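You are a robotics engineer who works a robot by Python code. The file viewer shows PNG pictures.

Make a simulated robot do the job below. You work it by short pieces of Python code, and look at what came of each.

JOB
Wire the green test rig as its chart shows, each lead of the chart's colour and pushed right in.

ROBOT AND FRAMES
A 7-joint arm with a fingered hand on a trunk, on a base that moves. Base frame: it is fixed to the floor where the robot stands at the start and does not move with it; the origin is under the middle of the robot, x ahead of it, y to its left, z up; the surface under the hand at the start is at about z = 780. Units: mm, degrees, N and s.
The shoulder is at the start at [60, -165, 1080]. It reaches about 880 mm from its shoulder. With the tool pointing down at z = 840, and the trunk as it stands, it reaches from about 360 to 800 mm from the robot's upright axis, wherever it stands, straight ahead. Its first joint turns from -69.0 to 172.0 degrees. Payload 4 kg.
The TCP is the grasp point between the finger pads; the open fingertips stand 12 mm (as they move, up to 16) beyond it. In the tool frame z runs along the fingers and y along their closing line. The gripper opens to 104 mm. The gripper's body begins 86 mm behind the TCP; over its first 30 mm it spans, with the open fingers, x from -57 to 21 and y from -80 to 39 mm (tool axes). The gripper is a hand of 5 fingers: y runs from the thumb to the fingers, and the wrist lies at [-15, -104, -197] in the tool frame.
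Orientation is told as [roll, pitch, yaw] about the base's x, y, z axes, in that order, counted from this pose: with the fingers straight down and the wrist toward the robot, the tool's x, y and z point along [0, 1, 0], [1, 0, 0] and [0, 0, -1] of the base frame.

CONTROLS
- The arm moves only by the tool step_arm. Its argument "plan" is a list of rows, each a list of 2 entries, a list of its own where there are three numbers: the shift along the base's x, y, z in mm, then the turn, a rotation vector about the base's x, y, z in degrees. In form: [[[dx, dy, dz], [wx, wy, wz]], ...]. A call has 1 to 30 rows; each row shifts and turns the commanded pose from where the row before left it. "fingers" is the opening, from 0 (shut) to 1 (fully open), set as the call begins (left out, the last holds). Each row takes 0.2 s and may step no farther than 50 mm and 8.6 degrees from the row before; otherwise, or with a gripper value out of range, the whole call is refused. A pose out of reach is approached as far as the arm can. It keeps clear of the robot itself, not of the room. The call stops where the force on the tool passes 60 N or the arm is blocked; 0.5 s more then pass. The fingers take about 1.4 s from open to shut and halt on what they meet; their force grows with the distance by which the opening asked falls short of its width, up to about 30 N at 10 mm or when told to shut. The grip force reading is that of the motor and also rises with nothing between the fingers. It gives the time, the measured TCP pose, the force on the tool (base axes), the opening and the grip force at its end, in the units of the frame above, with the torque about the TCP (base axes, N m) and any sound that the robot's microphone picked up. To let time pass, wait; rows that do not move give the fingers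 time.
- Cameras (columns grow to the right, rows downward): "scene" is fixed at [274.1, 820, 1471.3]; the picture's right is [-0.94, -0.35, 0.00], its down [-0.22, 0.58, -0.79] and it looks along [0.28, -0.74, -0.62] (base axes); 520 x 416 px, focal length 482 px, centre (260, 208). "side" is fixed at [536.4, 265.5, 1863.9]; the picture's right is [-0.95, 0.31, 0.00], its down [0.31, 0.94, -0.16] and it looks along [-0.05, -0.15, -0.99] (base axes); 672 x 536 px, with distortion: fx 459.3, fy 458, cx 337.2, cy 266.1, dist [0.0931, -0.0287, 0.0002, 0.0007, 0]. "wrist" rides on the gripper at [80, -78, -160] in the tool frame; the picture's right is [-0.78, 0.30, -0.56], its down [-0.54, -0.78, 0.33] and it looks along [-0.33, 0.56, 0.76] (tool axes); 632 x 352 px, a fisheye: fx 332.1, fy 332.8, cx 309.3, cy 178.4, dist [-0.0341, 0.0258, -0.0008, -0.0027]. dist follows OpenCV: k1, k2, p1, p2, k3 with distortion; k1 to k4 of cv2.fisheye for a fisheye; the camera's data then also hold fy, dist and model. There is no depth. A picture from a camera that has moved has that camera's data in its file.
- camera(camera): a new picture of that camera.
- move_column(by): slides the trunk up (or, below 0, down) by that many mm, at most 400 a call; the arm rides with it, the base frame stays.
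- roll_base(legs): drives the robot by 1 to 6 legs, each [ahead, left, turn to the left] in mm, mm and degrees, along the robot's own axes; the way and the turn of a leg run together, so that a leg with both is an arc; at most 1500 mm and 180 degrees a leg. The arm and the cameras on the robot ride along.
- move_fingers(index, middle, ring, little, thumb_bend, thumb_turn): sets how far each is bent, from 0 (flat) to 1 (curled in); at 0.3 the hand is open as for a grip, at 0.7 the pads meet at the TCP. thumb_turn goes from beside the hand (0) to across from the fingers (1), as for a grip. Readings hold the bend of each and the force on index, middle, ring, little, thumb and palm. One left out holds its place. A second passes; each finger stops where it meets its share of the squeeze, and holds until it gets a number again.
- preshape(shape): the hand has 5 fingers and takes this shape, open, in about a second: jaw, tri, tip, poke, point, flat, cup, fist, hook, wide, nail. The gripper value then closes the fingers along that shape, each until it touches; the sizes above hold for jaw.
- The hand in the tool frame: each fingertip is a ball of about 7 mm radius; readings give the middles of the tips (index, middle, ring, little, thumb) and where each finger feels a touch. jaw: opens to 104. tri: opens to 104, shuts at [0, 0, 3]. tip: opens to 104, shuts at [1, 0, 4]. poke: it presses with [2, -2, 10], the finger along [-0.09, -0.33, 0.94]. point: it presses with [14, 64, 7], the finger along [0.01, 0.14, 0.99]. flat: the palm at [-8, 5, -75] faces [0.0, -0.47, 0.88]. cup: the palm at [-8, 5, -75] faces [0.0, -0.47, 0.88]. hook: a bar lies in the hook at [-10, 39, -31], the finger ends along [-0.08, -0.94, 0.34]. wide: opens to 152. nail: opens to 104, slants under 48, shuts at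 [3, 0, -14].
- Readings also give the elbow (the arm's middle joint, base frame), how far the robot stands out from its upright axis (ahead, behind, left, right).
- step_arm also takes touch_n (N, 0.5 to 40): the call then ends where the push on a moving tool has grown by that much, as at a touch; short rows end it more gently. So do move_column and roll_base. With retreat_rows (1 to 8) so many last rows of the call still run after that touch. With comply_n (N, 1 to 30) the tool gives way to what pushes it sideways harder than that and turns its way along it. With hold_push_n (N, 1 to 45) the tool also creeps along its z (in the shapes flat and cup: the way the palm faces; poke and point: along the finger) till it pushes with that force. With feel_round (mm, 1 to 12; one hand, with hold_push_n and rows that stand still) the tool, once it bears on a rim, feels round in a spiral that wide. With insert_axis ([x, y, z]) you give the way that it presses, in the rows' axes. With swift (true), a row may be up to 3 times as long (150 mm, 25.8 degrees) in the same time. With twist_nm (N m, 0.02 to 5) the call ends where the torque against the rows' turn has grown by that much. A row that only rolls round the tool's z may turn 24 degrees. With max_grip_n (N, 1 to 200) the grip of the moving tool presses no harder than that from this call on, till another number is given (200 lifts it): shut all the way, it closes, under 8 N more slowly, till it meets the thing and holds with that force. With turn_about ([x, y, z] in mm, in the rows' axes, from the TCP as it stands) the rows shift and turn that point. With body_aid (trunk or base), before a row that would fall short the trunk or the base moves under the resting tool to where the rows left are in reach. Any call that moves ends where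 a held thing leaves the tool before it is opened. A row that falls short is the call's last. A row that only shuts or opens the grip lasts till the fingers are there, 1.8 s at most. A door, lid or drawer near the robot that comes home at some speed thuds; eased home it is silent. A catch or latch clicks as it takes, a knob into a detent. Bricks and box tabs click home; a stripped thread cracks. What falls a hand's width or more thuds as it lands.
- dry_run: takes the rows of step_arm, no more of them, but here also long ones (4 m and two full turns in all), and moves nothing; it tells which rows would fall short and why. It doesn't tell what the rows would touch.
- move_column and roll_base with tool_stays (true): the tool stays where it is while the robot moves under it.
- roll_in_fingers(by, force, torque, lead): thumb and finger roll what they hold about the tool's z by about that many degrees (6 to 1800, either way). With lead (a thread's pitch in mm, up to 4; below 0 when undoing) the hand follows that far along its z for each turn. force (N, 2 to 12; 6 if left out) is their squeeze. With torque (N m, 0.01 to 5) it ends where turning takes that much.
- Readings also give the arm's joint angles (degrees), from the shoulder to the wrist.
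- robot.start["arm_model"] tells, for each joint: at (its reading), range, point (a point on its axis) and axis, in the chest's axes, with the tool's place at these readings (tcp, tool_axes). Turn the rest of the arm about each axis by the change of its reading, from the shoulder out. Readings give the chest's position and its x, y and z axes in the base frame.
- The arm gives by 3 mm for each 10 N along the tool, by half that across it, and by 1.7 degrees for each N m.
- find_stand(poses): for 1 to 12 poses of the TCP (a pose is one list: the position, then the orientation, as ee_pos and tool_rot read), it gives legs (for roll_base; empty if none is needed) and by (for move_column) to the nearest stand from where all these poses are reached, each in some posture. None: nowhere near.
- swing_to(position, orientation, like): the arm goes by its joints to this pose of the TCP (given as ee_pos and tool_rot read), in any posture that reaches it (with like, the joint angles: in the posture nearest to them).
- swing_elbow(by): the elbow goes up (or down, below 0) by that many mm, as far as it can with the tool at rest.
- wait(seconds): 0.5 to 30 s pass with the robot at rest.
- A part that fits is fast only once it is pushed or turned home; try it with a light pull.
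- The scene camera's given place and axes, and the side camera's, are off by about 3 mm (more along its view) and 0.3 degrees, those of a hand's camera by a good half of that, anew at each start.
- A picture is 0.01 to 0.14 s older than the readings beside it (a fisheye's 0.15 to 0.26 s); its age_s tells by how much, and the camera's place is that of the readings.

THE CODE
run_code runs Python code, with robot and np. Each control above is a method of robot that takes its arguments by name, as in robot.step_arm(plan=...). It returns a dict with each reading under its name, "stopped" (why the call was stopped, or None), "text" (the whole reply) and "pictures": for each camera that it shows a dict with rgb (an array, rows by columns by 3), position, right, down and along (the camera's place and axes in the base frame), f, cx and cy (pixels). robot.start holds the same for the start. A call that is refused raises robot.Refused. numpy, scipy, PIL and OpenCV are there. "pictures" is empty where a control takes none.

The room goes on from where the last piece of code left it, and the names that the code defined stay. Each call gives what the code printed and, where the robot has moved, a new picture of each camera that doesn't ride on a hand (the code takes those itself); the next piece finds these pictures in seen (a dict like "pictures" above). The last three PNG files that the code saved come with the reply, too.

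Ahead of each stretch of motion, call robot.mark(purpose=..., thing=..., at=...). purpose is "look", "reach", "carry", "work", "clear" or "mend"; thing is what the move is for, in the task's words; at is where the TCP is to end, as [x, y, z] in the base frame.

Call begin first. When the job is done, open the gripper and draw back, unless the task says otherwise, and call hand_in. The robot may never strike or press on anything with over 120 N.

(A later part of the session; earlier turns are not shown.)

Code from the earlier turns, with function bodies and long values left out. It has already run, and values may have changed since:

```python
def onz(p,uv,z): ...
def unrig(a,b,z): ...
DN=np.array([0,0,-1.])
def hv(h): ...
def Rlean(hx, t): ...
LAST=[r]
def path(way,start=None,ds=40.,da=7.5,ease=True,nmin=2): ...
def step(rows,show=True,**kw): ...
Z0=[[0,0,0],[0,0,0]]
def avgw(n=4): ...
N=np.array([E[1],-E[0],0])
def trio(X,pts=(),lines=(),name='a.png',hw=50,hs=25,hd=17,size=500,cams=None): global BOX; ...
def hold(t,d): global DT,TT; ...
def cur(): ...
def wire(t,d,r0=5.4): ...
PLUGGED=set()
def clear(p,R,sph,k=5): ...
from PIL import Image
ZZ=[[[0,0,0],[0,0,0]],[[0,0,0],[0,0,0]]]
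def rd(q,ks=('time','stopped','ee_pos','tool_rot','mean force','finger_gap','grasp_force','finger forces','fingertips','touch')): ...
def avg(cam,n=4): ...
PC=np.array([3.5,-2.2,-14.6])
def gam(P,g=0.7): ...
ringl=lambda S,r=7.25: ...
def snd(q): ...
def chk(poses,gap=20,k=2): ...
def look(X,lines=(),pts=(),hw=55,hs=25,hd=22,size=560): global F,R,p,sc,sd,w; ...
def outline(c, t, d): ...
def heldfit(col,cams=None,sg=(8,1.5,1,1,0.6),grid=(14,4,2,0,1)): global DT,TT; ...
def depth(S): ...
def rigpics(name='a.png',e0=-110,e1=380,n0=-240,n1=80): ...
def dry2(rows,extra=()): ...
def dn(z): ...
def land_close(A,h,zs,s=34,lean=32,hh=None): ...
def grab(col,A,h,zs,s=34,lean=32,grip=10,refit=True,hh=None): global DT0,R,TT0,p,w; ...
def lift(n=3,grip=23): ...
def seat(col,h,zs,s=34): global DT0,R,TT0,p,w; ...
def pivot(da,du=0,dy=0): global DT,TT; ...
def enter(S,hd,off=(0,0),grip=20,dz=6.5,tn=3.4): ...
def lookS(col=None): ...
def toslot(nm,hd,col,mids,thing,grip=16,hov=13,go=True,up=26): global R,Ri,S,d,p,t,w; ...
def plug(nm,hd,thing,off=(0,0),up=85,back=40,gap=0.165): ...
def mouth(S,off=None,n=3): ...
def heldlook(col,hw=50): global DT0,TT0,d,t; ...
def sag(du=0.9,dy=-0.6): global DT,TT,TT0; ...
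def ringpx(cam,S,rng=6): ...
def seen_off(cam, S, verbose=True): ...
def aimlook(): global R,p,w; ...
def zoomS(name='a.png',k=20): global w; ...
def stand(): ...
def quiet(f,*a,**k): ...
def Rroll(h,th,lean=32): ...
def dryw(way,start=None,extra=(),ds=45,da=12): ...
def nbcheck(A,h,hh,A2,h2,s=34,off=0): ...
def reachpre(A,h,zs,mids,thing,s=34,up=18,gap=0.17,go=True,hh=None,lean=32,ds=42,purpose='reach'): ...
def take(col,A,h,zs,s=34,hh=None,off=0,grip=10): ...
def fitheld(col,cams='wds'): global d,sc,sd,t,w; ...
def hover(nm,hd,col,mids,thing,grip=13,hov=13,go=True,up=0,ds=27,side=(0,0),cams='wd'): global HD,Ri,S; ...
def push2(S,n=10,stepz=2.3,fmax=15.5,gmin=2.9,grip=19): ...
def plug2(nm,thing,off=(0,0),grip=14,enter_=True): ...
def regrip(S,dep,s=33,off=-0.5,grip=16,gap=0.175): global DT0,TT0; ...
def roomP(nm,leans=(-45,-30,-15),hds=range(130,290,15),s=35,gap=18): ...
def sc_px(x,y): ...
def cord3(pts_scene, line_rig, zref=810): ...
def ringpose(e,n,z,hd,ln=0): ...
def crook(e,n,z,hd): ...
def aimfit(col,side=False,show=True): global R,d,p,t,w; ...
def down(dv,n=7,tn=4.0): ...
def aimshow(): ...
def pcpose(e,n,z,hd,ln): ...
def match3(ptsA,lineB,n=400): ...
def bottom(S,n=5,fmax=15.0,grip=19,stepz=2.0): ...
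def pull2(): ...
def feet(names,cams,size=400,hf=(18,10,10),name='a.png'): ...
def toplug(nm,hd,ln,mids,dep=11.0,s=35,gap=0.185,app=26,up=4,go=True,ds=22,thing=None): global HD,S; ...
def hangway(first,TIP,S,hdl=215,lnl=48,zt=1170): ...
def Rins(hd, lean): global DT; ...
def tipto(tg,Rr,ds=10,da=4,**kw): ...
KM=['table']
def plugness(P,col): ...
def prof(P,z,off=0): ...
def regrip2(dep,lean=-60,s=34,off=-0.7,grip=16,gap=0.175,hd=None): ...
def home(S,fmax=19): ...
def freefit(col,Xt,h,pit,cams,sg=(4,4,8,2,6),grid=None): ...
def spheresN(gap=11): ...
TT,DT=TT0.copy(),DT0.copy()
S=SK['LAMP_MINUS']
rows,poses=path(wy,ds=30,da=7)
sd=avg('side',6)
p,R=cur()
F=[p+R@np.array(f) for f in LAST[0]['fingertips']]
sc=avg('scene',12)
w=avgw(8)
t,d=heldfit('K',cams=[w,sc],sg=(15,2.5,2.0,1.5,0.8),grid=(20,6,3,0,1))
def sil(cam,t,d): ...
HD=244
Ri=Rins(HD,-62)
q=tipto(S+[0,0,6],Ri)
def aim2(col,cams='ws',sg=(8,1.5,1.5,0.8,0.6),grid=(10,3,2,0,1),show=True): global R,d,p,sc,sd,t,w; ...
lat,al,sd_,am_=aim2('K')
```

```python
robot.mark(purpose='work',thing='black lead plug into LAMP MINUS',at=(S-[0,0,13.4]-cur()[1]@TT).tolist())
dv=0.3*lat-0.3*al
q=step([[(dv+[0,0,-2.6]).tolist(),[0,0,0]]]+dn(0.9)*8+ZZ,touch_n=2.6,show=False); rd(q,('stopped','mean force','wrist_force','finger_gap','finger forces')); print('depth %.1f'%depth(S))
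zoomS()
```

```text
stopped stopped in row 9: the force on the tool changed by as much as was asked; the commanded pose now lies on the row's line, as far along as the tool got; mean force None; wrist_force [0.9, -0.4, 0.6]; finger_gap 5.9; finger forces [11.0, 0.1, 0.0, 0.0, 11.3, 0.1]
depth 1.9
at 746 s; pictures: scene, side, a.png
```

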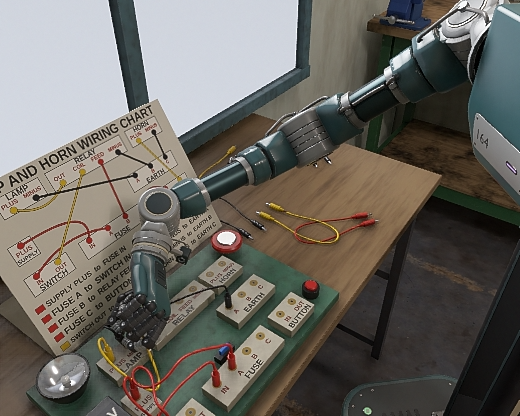

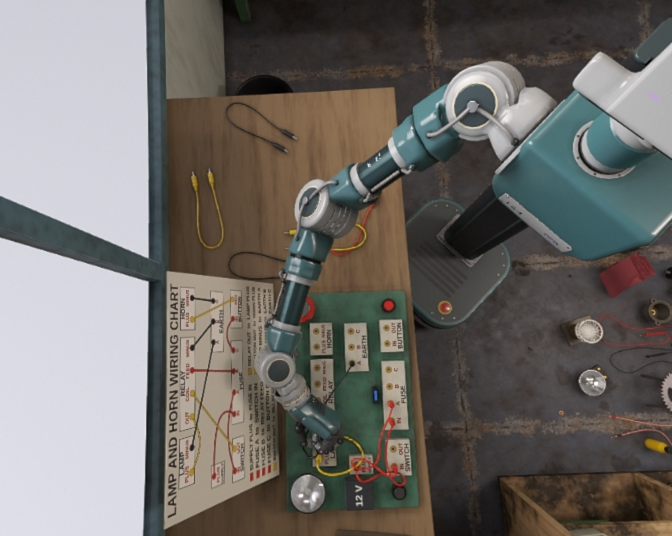

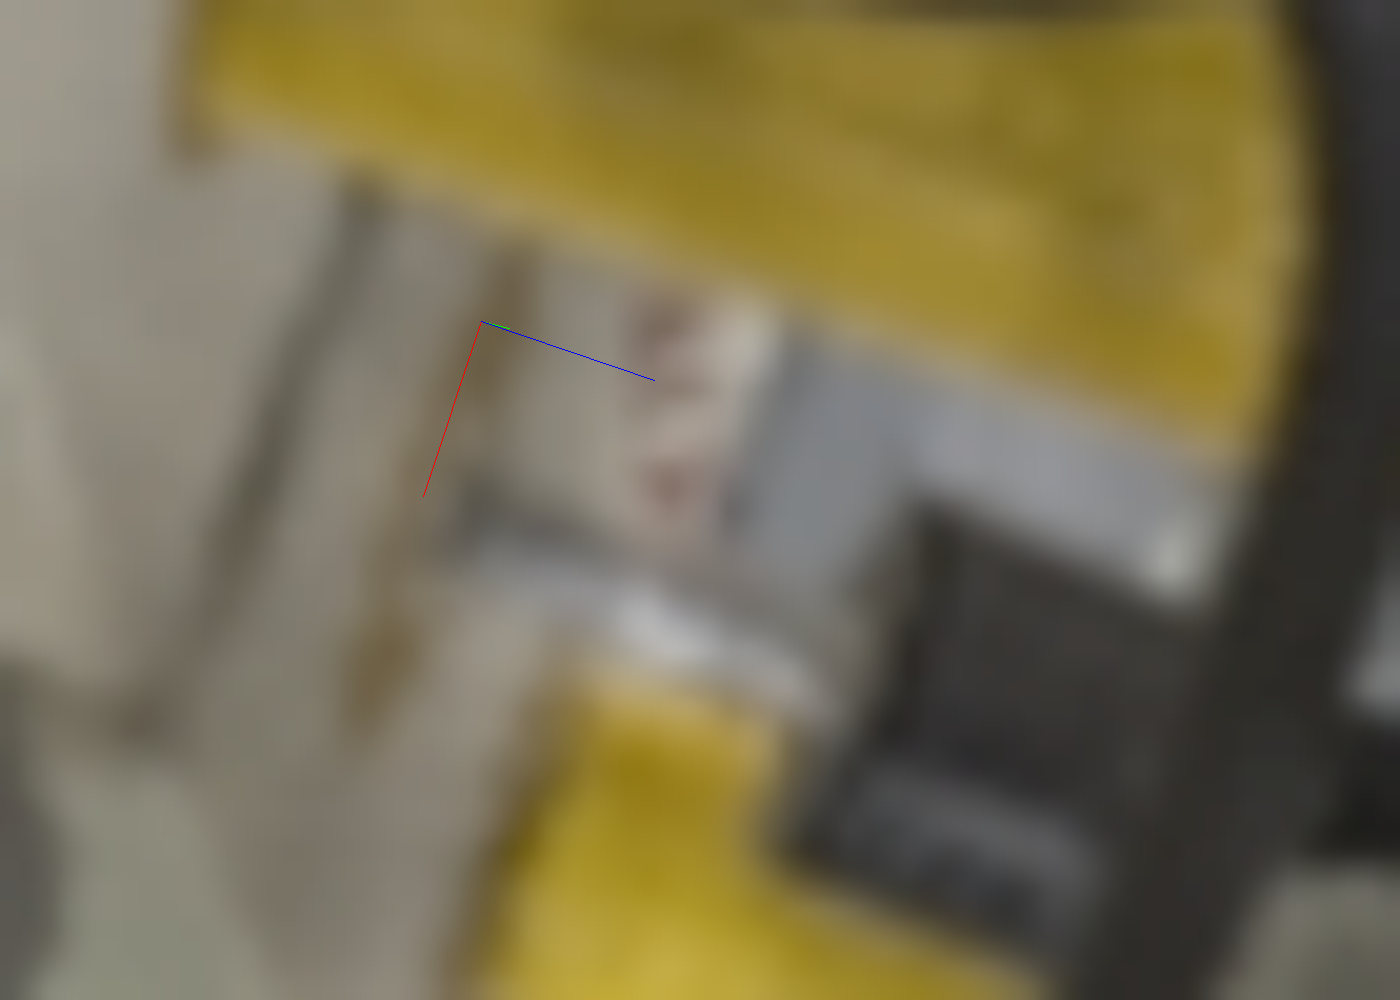

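```python
p,R=cur(); tt=p+R@TT; dd=R@DT; G=tt-28.5*dd; dv=np.r_[(S-G)[:2],0]; print('pinch to axis',dv)
dv=dv*0.95+[0,0,-2.2]
q=step([[[0,0,-0.8],[0,0,0]]]+[[(dv/5).tolist(),[0,0,0]]]*5+ZZ,show=False); rd(q,('mean force','finger_gap','finger forces'))
hold(S-[0,0,4.5],DN)
w=avgw(6); sc=avg('scene',8); sd=avg('side',6)
trio(S+[0,0,18],lines=[ringl(S)]+wire(S-[0,0,4.5],DN,6),pts=[S],hw=50,hs=22,hd=16,size=640,cams=(gam(w,0.65),gam(sc,0.65),gam(sd,0.75)))
```

```text
pinch to axis [-3.57 -6.56  0.  ]
mean force [-0.04, 1.84, 3.44]; finger_gap 5.8; finger forces [10.0, 0.1, 0.0, 0.1, 10.5, 0.0]
at 748 s; pictures: scene, side, a.png
```

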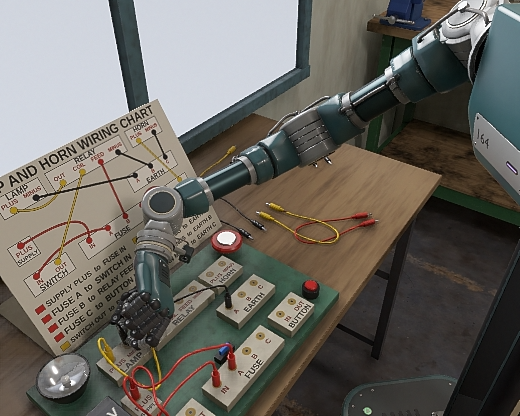

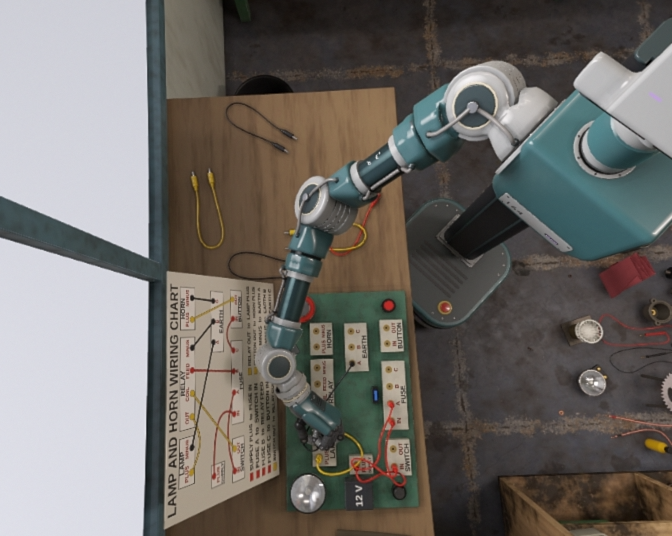

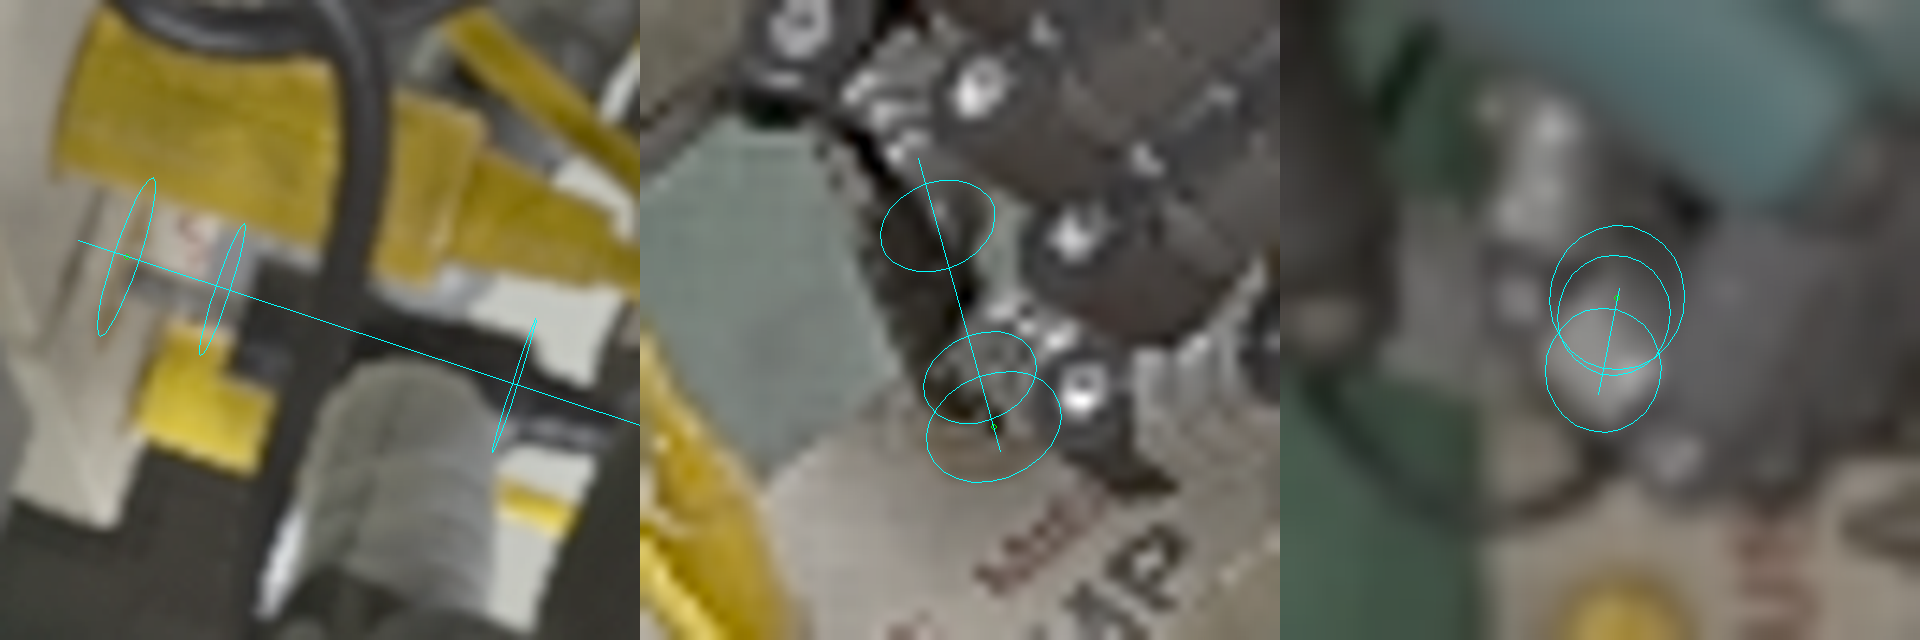

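```python
hold(S-[0,0,2.7],DN)
q=step([[(1.2*hv(HD)+[0,0,-1.0]).tolist(),[0,0,0]]]+ZZ,show=False); print('%.1f'%depth(S),q['mean force'],q['finger_gap'],q['finger forces'][0])
for i in range(3):
    f=np.array(q['mean force'])
    if f[2]>6.0 or q['finger_gap']<3.5: break
    q=step(dn(1.6)+ZZ,show=False); print('%.1f'%depth(S),q['mean force'],q['finger_gap'],q['finger forces'][0])
w=avgw(6); sc=avg('scene',8); sd=avg('side',6)
trio(S+[0,0,14],lines=[ringl(S)]+wire(S-[0,0,6],DN,6),pts=[S],hw=36,hs=20,size=800,cams=(gam(w,0.65),gam(sc,0.65)))
```

```text
4.3 [0.86, 2.19, 3.85] 5.8 9.3
5.7 [0.18, 1.34, 5.4] 6.1 9.7
6.0 [0.07, 0.87, 6.74] 6.1 9.7
at 750 s; pictures: scene, side, a.png
```

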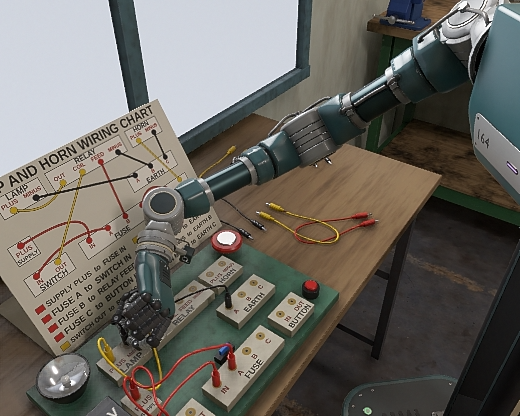

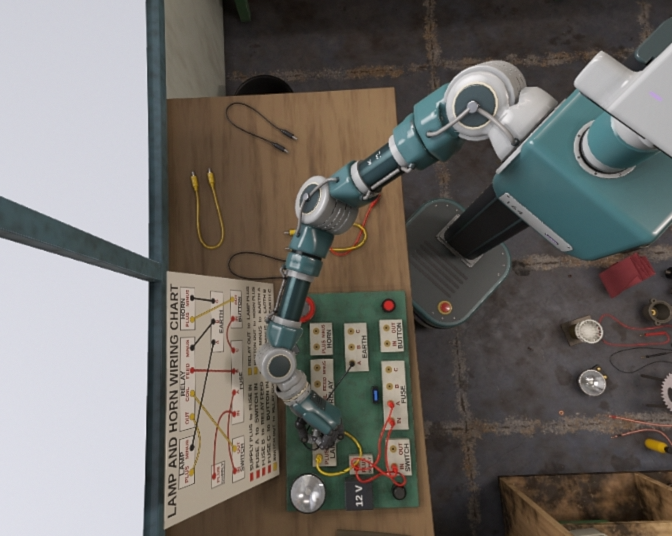

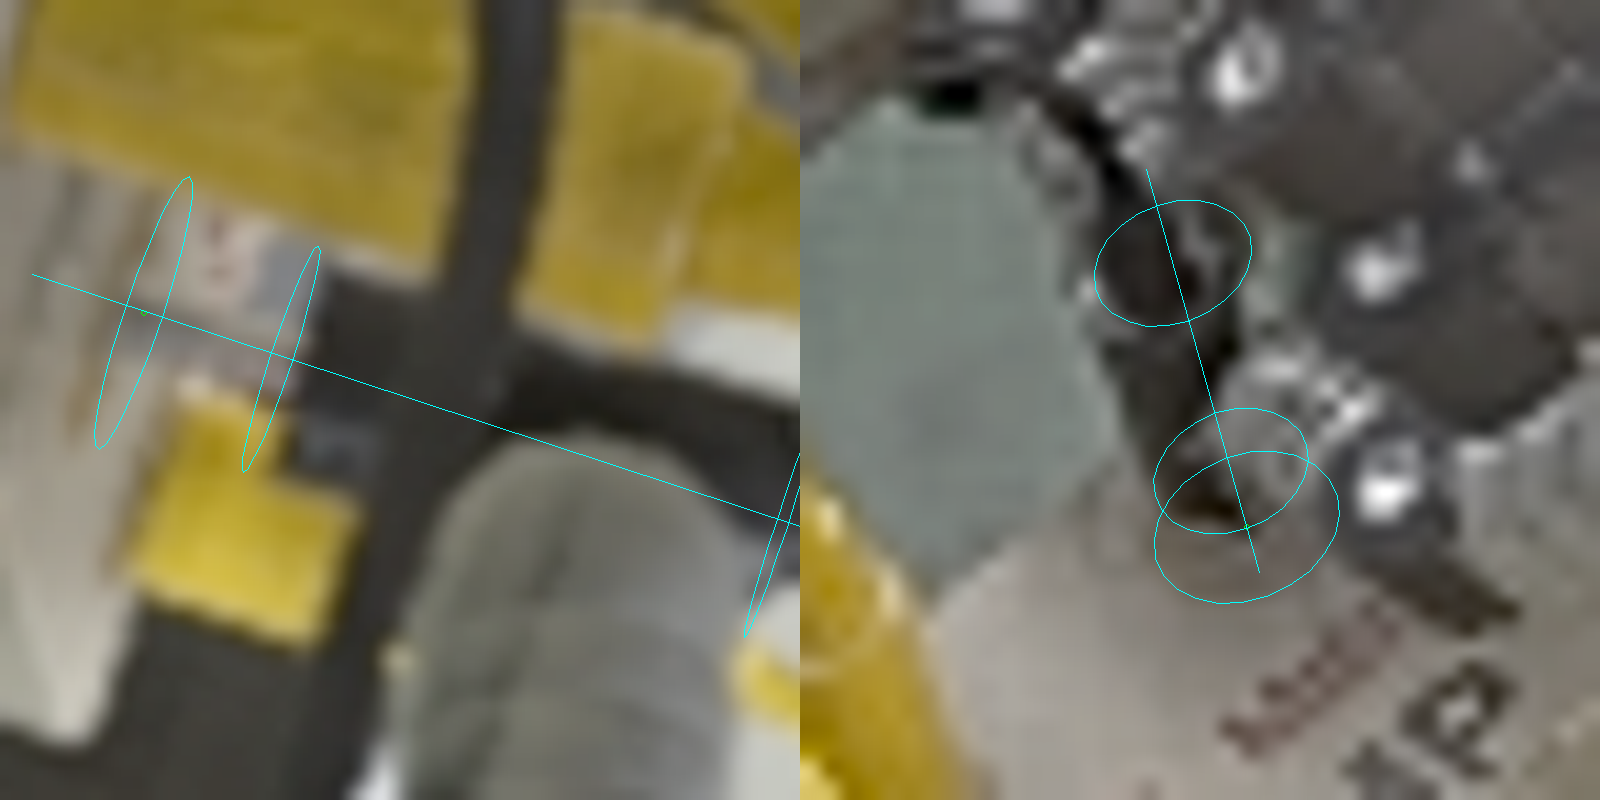

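```python
hold(S-[0,0,4.0],DN)
r_=push2(S,n=4,fmax=14,grip=18,stepz=2.0); print(r_)
w=avgw(6); sc=avg('scene',8); sd=avg('side',6)
trio(S+[0,0,14],lines=[ringl(S)]+wire(S-[0,0,8],DN,6),pts=[S],hw=36,hs=20,size=800,cams=(gam(w,0.65),gam(sc,0.65)))
```

```text
depth 5.9 [0.19, -0.08, 7.82] 4.5 15.2 17.1 []
  depth 6.2 [0.04, -0.16, 10.17] 4.5 15.5 17.3 []
  depth 7.5 [0.42, 0.29, 10.13] 3.9 15.1 17.3 []
  depth 9.5 [0.69, 0.03, 11.33] 3.8 14.5 17.8 []
rows
at 753 s; pictures: scene, side, a.png
```

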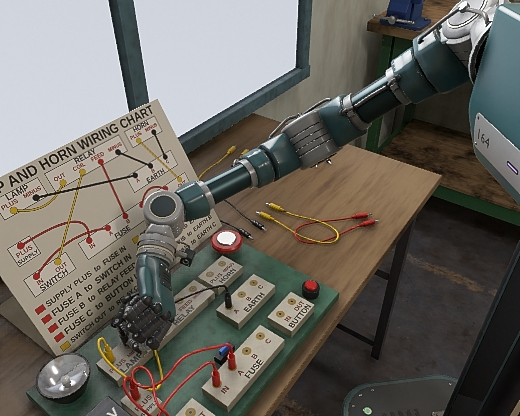

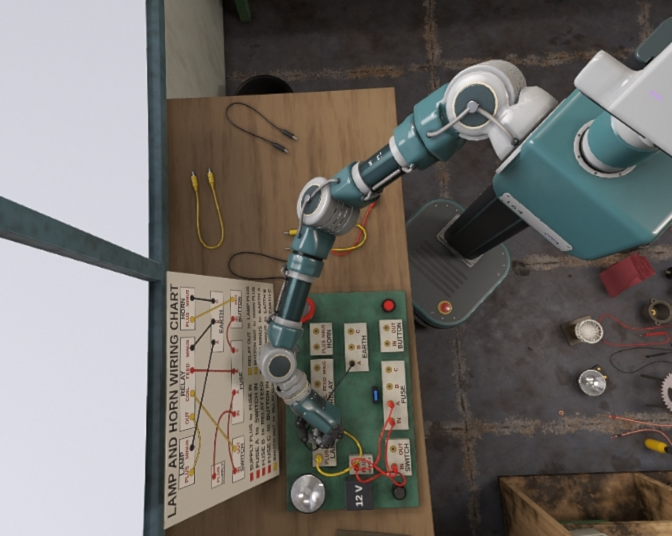

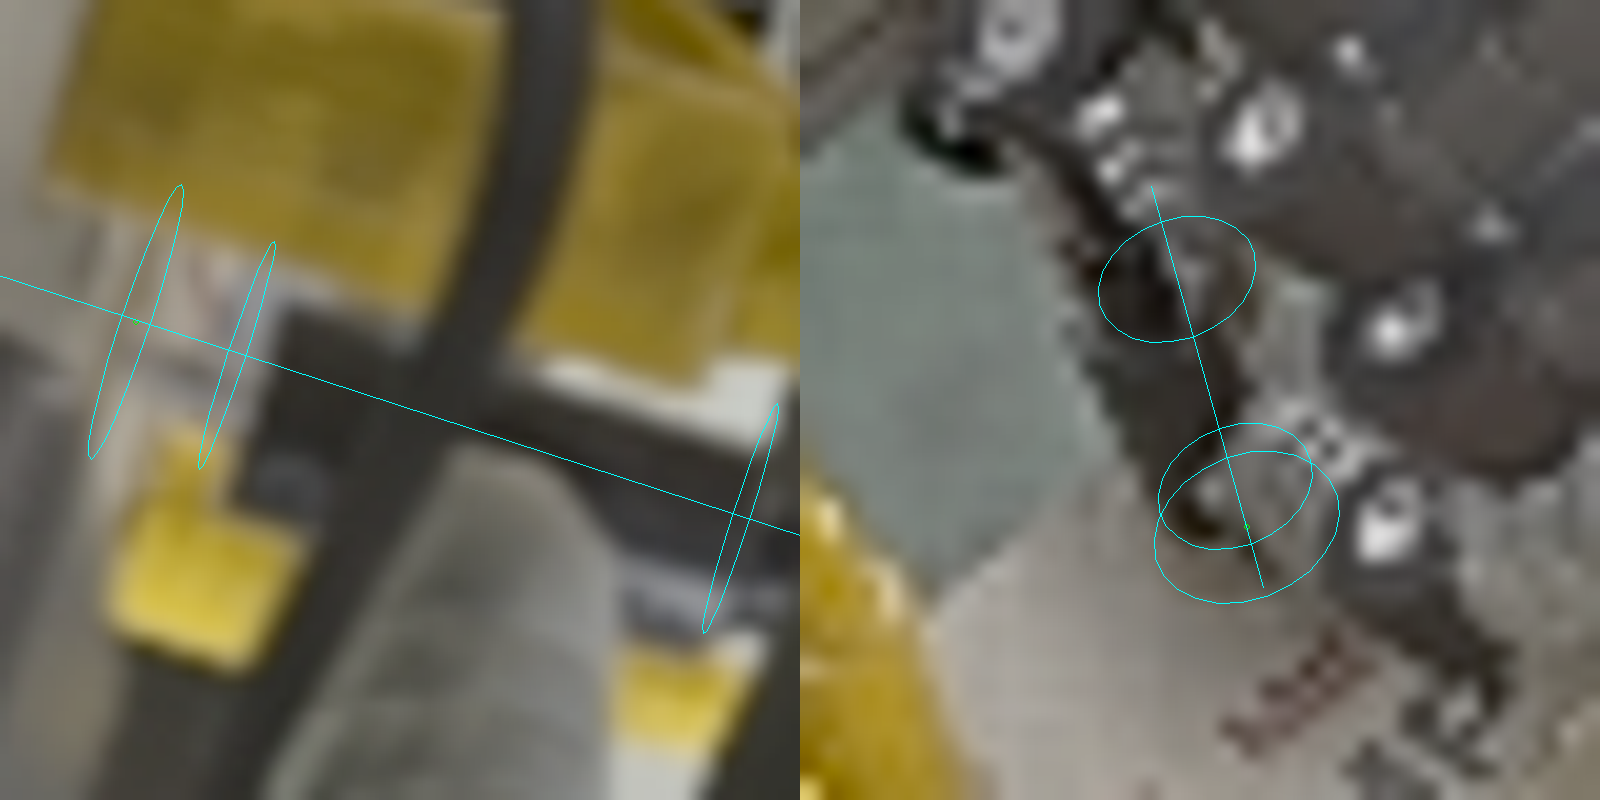

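```python
robot.mark(purpose='mend',thing='black lead plug in LAMP MINUS',at=(S+[0,0,28]-Rlean(HD,-56)@PC).tolist())
q=regrip2(6.3,lean=-56,s=34,off=-2.2)
w=avgw(6); sc=avg('scene',8)
trio(S+[0,0,14],lines=[ringl(S)]+wire(S-[0,0,6.3],DN,6),pts=[S],hw=40,hs=20,size=800,cams=(gam(w,0.65),gam(sc,0.65)))
```

```text
shift [2.4  4.06 8.43]
wrist_force [-0.3, 0.6, 1.1]; finger forces [0.0, 0.0, 0.1, 0.0, 0.2, 0.0]; touch None
mean force [0.03, 0.07, 0.26]; finger_gap 4.4; grasp_force 15.7; finger forces [15.6, 0.1, 0.0, 0.0, 15.5, 0.0]; touch [[4.2, 2.9, -14.6], None, None, None, [2.4, -7.9, -15.6]]
at 758 s; pictures: scene, side, a.png
```

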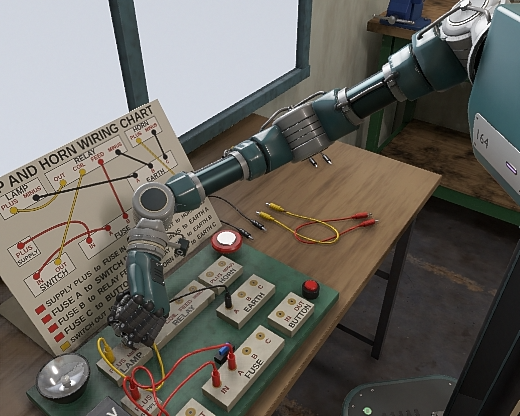

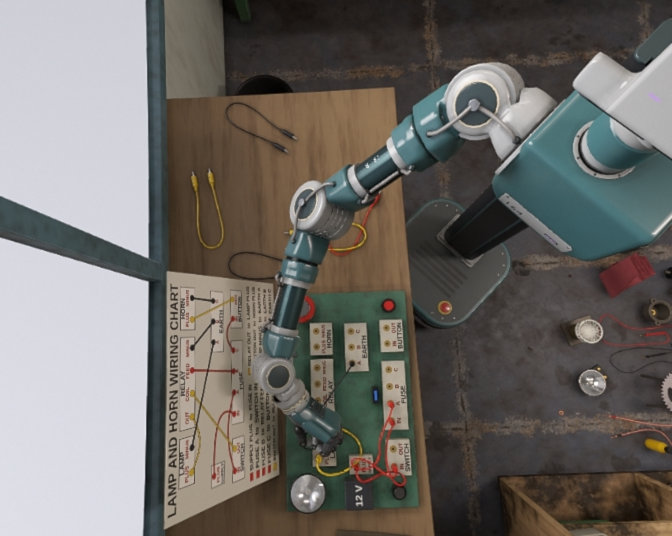

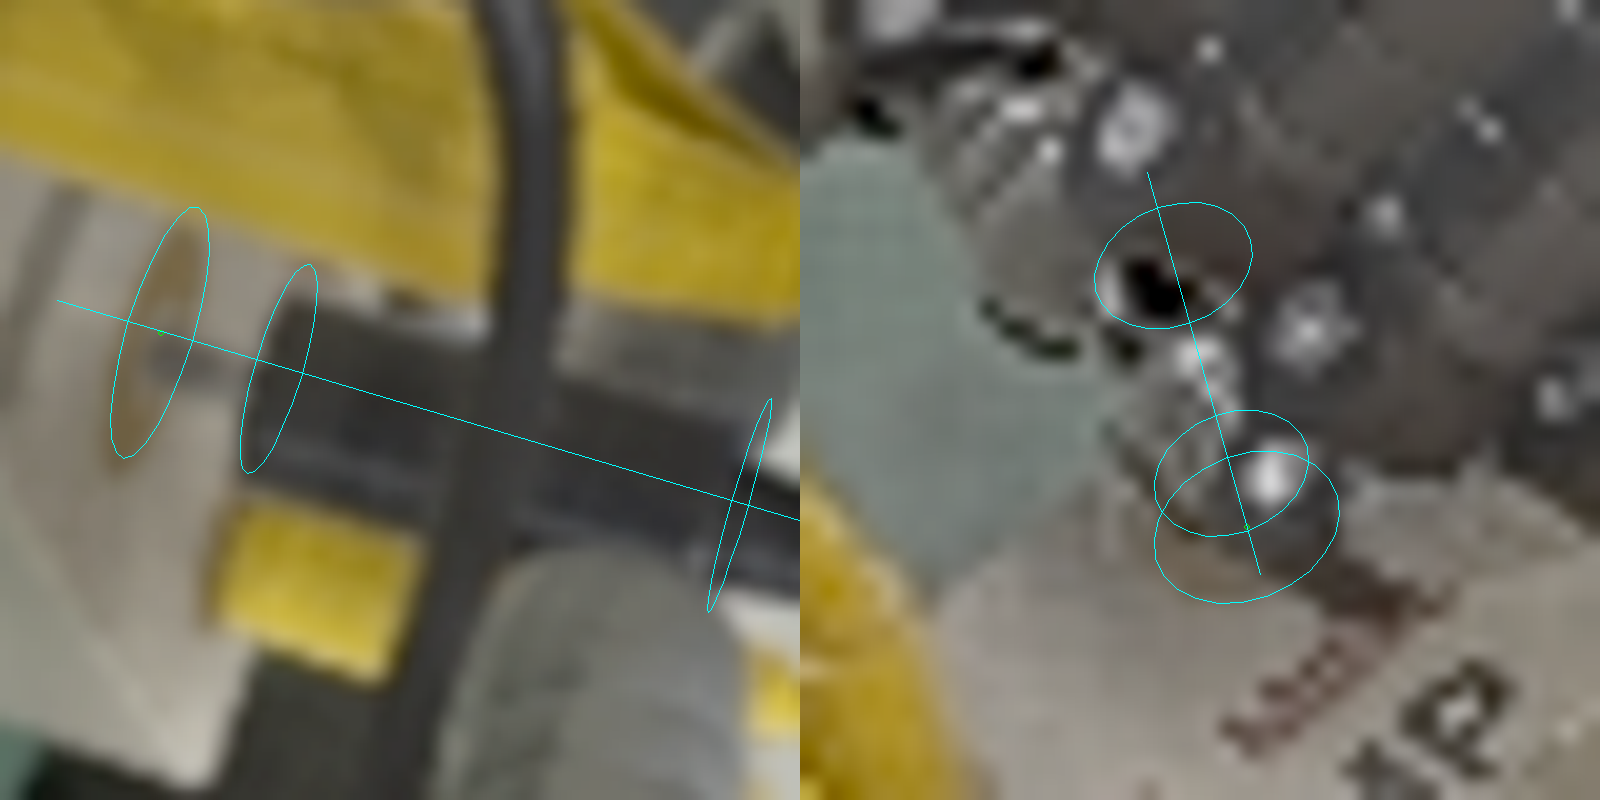

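```python
robot.mark(purpose='work',thing='black lead plug into LAMP MINUS',at=(cur()[0]-[0,0,7]).tolist())
q=step([[(1.3*hv(HD)+[-0.3,0,-2.0]).tolist(),[0,0,0]]]+ZZ,show=False,max_grip_n=19); print(q['mean force'],q['finger_gap'])
r_=home(S)
w=avgw(6); sc=avg('scene',8)
trio(S+[0,0,14],lines=[ringl(S)]+wire(S-[0,0,13.4],DN,6),pts=[S],hw=40,hs=20,size=800,cams=(gam(w,0.65),gam(sc,0.65)))
```

```text
[0.01, 0.65, 2.53] 4.3
  depth 7.4 [-0.45, 1.05, 5.29] 4.2 19.2 18.3 []
  depth 8.7 [-0.51, 0.8, 7.45] 4.3 19.1 18.9 []
  depth 9.5 [-0.86, 1.49, 9.5] 4.3 19.4 19.0 []
  depth 9.7 [-0.78, 1.35, 11.74] 4.4 20.0 19.2 []
  depth 11.6 [-0.25, 0.88, 13.06] 4.7 20.3 19.9 []
  depth 14.8 [0.74, 0.86, 11.68] 4.7 20.1 20.3 [('heard', 'snap')]
snap
  on: depth 15.3 [1.27, 0.8, 13.07] 4.7 []
  on: depth 17.3 [1.74, 0.79, 14.45] 4.7 []
  on: depth 20.1 [2.27, 2.38, 13.78] 3.2 []
  on: depth 20.4 [1.54, 2.67, 15.8] 2.9 []
  on: depth 22.9 [1.39, 6.34, 14.94] 0.0 []
at 767 s; pictures: scene, side, a.png
```

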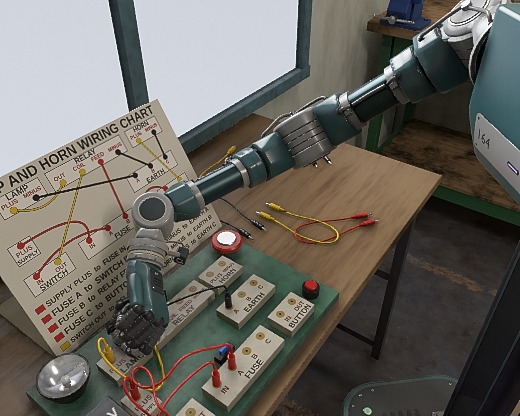

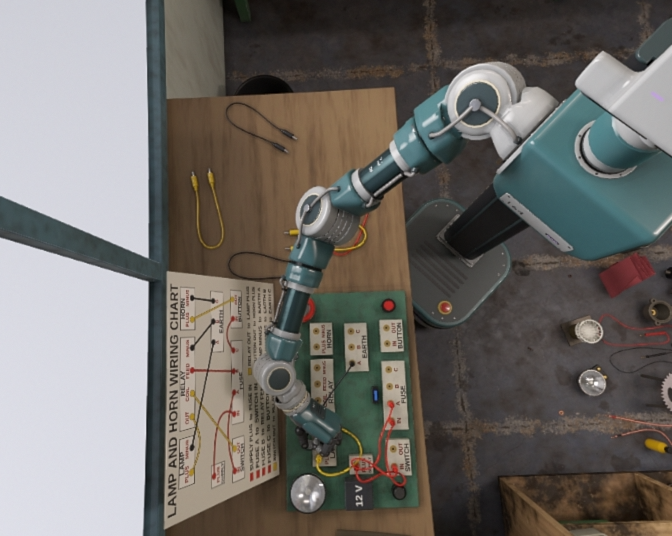

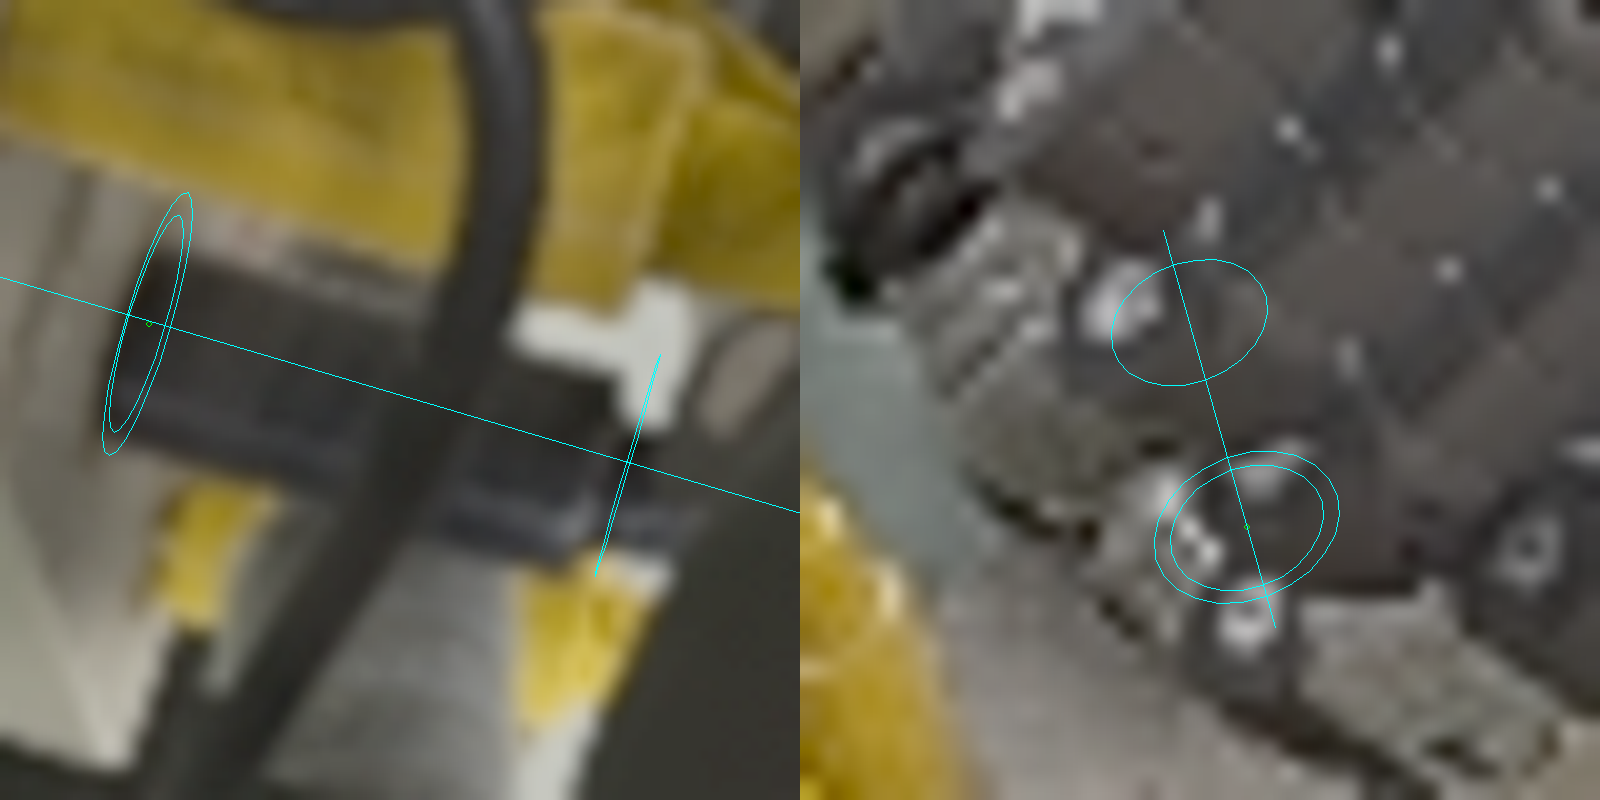

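```python
def bottom(S,n=2,fmax=15.5,grip=19,stepz=1.8):
    q=LAST[0]; f=np.array(q.get('mean force') or [0,0,0],float); g0=q['finger_gap']
    for i in range(n):
        q=step(dn(stepz)+ZZ,show=False,max_grip_n=grip); f=np.array(q['mean force'])
        print('  on:',q['mean force'],q['finger_gap'],snd(q))
        if f[2]>fmax or q['finger_gap']<g0-0.8 or q['stopped']: break
    return q
PLUGGED.add('LAMP_MINUS'); rd(LAST[0],('finger forces','touch'))
p,R=cur(); wy=[(p+[0,0,10]+3*hv(HD),R),(p+[0,0,32]+14*hv(HD),Rlean(HD,-53)),(p+[0,0,95]+30*hv(HD-15),Rlean(HD-8,-42))]
robot.mark(purpose='clear',thing='black lead plug in LAMP MINUS',at=wy[-1][0].tolist())
q=step([[[0,0,4.0],[0,0,0]],[[0,0,4.0],[0,0,0]],Z0],fingers=0.19,show=False); rd(q,('wrist_force','finger forces','touch'))
rows,poses=path(wy[1:]+[(unrig(90,-70,985),Rlean(222,-20))],ds=22,da=7); chk(poses[1:],19)
if dry2(rows):
    q=step(rows+ZZ,show=False); rd(q,('stopped','mean force','finger forces','touch'))
rigpics('b.png')
```

```text
finger forces [14.9, 9.3, 0.0, 0.1, 16.3, 0.0]; touch [[6.5, 0.9, -16.1], [-11.9, -1.3, -34.8], None, None, [1.1, -7.1, -18.7]]
wrist_force [-4.7, -3.0, 1.6]; finger forces [0.0, 4.4, 0.0, 0.0, 0.1, 0.0]; touch [None, [-11.4, -0.7, -25.9], None, None, None]
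least clearance [((1.3, 'ttip', 'LAMP_MINUS'), 0), ((1.9, 'ttip', 'LAMP_MINUS'), 1), ((13.7, 'ttip', 'LAMP_MINUS'), 2)]
stopped None; mean force [0.13, -0.12, 0.16]; finger forces [0.0, 0.0, 0.0, 0.0, 0.0, 0.1]; touch None
at 771 s; pictures: scene, side, b.png
```

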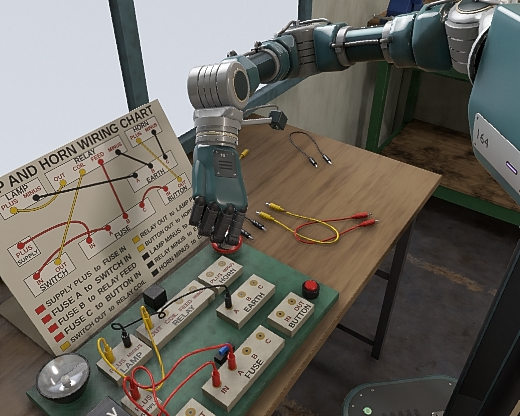

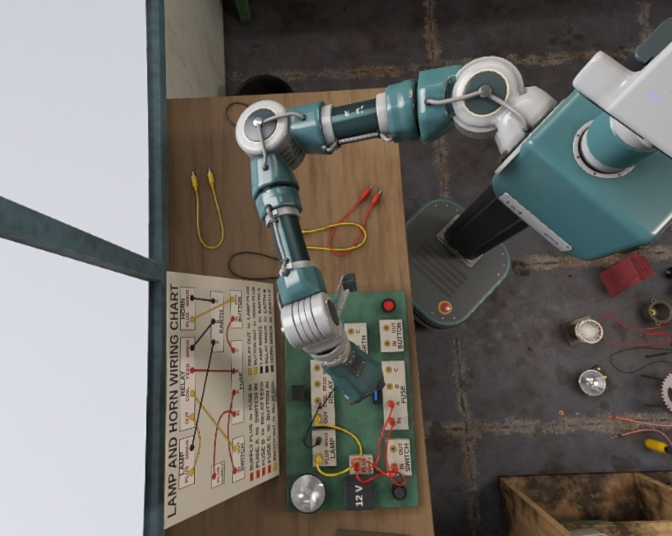

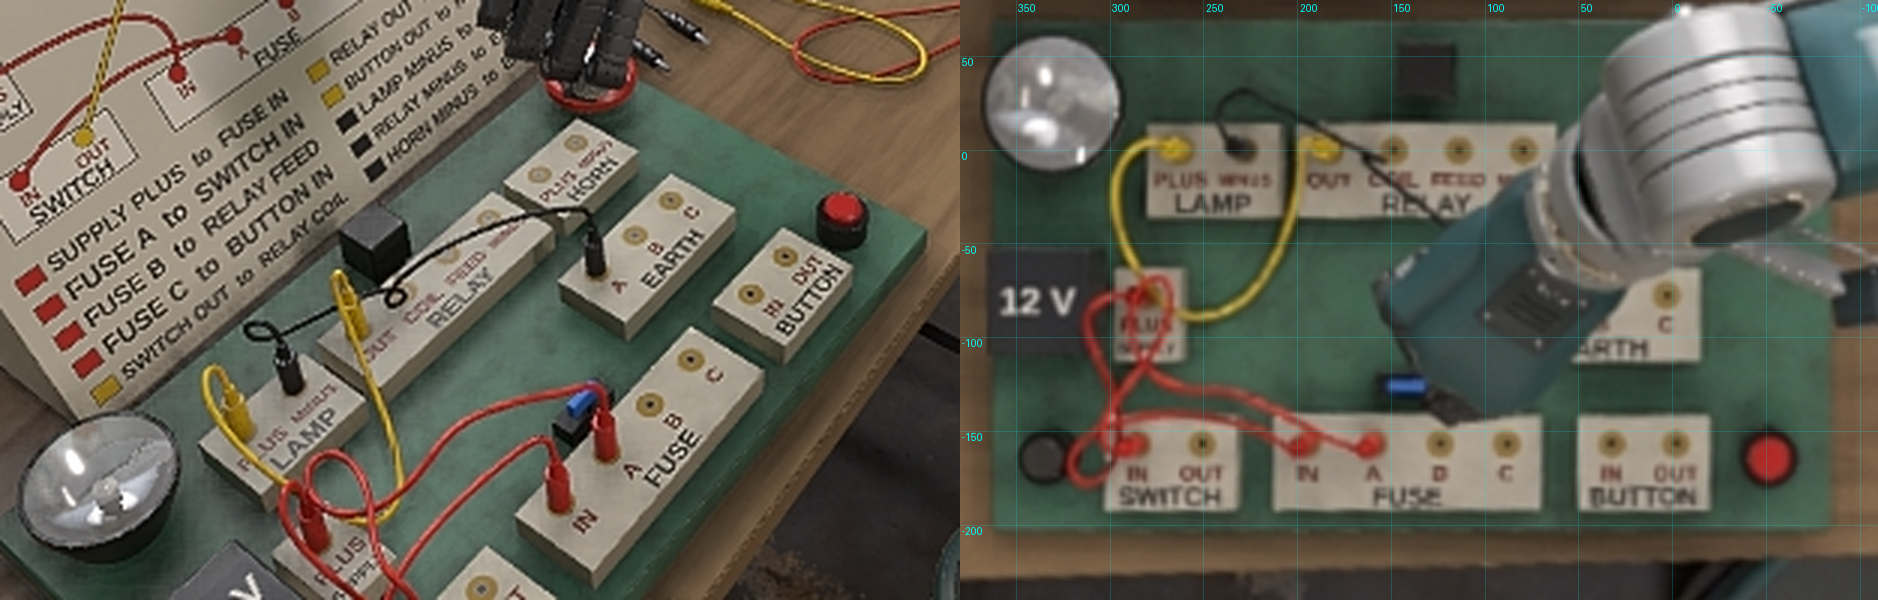

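```python
sc=avg('scene',6); sd=avg('side',6); w=avgw(5)
X=cord3([sc_px(*u) for u in [(560,212),(520,217),(480,228),(445,246),(418,268),(400,287),(395,303),(370,299),(330,313),(290,332),(262,338),(246,330),(262,324)]],[(72,-78),(100,-56),(125,-38),(145,-20),(160,-8),(152,-5),(170,3),(200,19),(228,32),(240,24),(238,8)],zref=830)
Image.fromarray(gam(w,0.75)['rgb']).resize((1264,704),Image.LANCZOS).save('a.png')
```

```text
[ 85.2  -65.03 872.5 ] 0.2
[102.77 -51.55 875.  ] 0.1
[120.85 -38.51 873.5 ] 0.1
[135.84 -25.27 863.5 ] 0.2
[148.77 -15.4  850.5 ] 0.2
[157.18  -7.62 837.  ] 0.0
[158.78  -2.4  821.  ] 0.1
[170.34   3.42 831.5 ] 0.1
[190.28  13.82 831.5 ] 0.1
[210.62  24.04 828.  ] 0.2
[233.47  12.2  855.5 ] 0.1
[234.91  23.33 855.  ] 0.5
[231.41  11.98 865.  ] 0.1
at 771 s; pictures: scene, side, a.png
```

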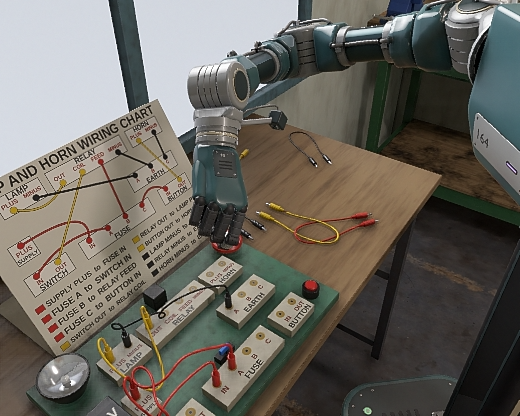

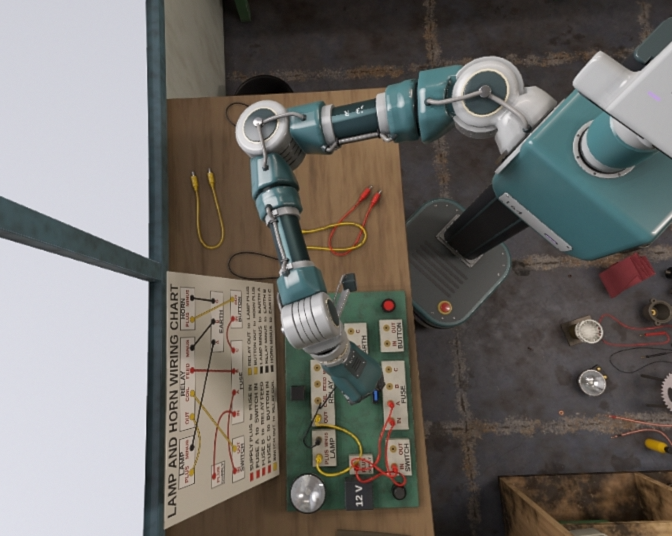

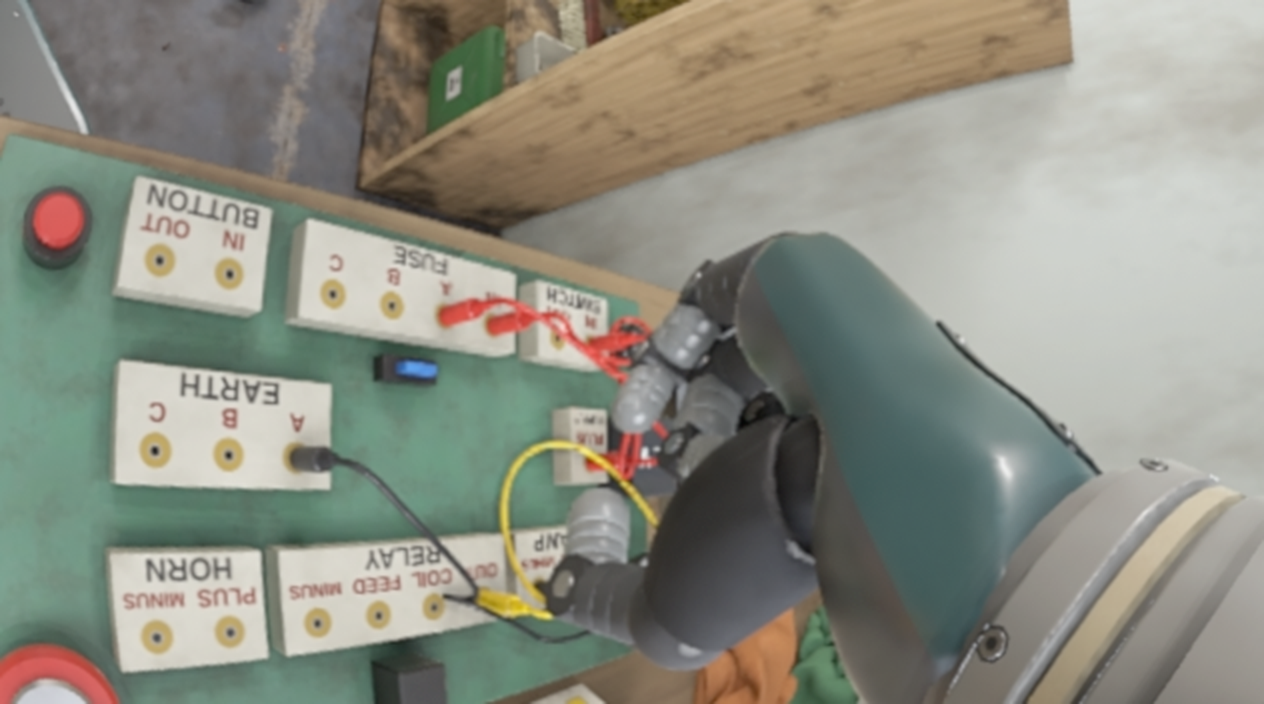

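```python
g=ringpose(135,-26,861,213)
rows,poses=path([(g[0]+[0,0,45]-10*N,Rlean(214,-4)),g],ds=26,da=7); chk(poses[1:],22)
wy=[ringpose(160,-12,915,213),ringpose(175,-22,932,213),ringpose(172,-66,912,215),ringpose(160,-86,872,218)]
r2,po2=path(wy,start=g,ds=14,da=6); chk(po2,3)
if dry2(rows+r2):
    robot.mark(purpose='reach',thing='black lead cord',at=g[0].tolist())
    q=step(rows+ZZ,fingers=0.24,show=False); rd(q,('stopped','mean force','finger forces'))
    look(unrig(135,-26,858),hw=60,hs=30,hd=25,size=620)
```

```text
least clearance [((21.0, 'lDIP', 'RELAY_OUT'), 6), ((33.7, 'lDIP', 'RELAY_OUT'), 5), ((58.8, 'itip', 'RELAY_OUT'), 4)]
least clearance [((21.0, 'lDIP', 'RELAY_OUT'), 0), ((24.9, 'lPIP', 'RELAY_OUT'), 1), ((31.9, 'rPIP', 'RELAY_OUT'), 2)]
stopped None; mean force [0.14, -0.23, -0.07]; finger forces [0.0, 0.1, 0.2, 0.1, 0.1, 0.0]
at 773 s; pictures: scene, side, a.png
```

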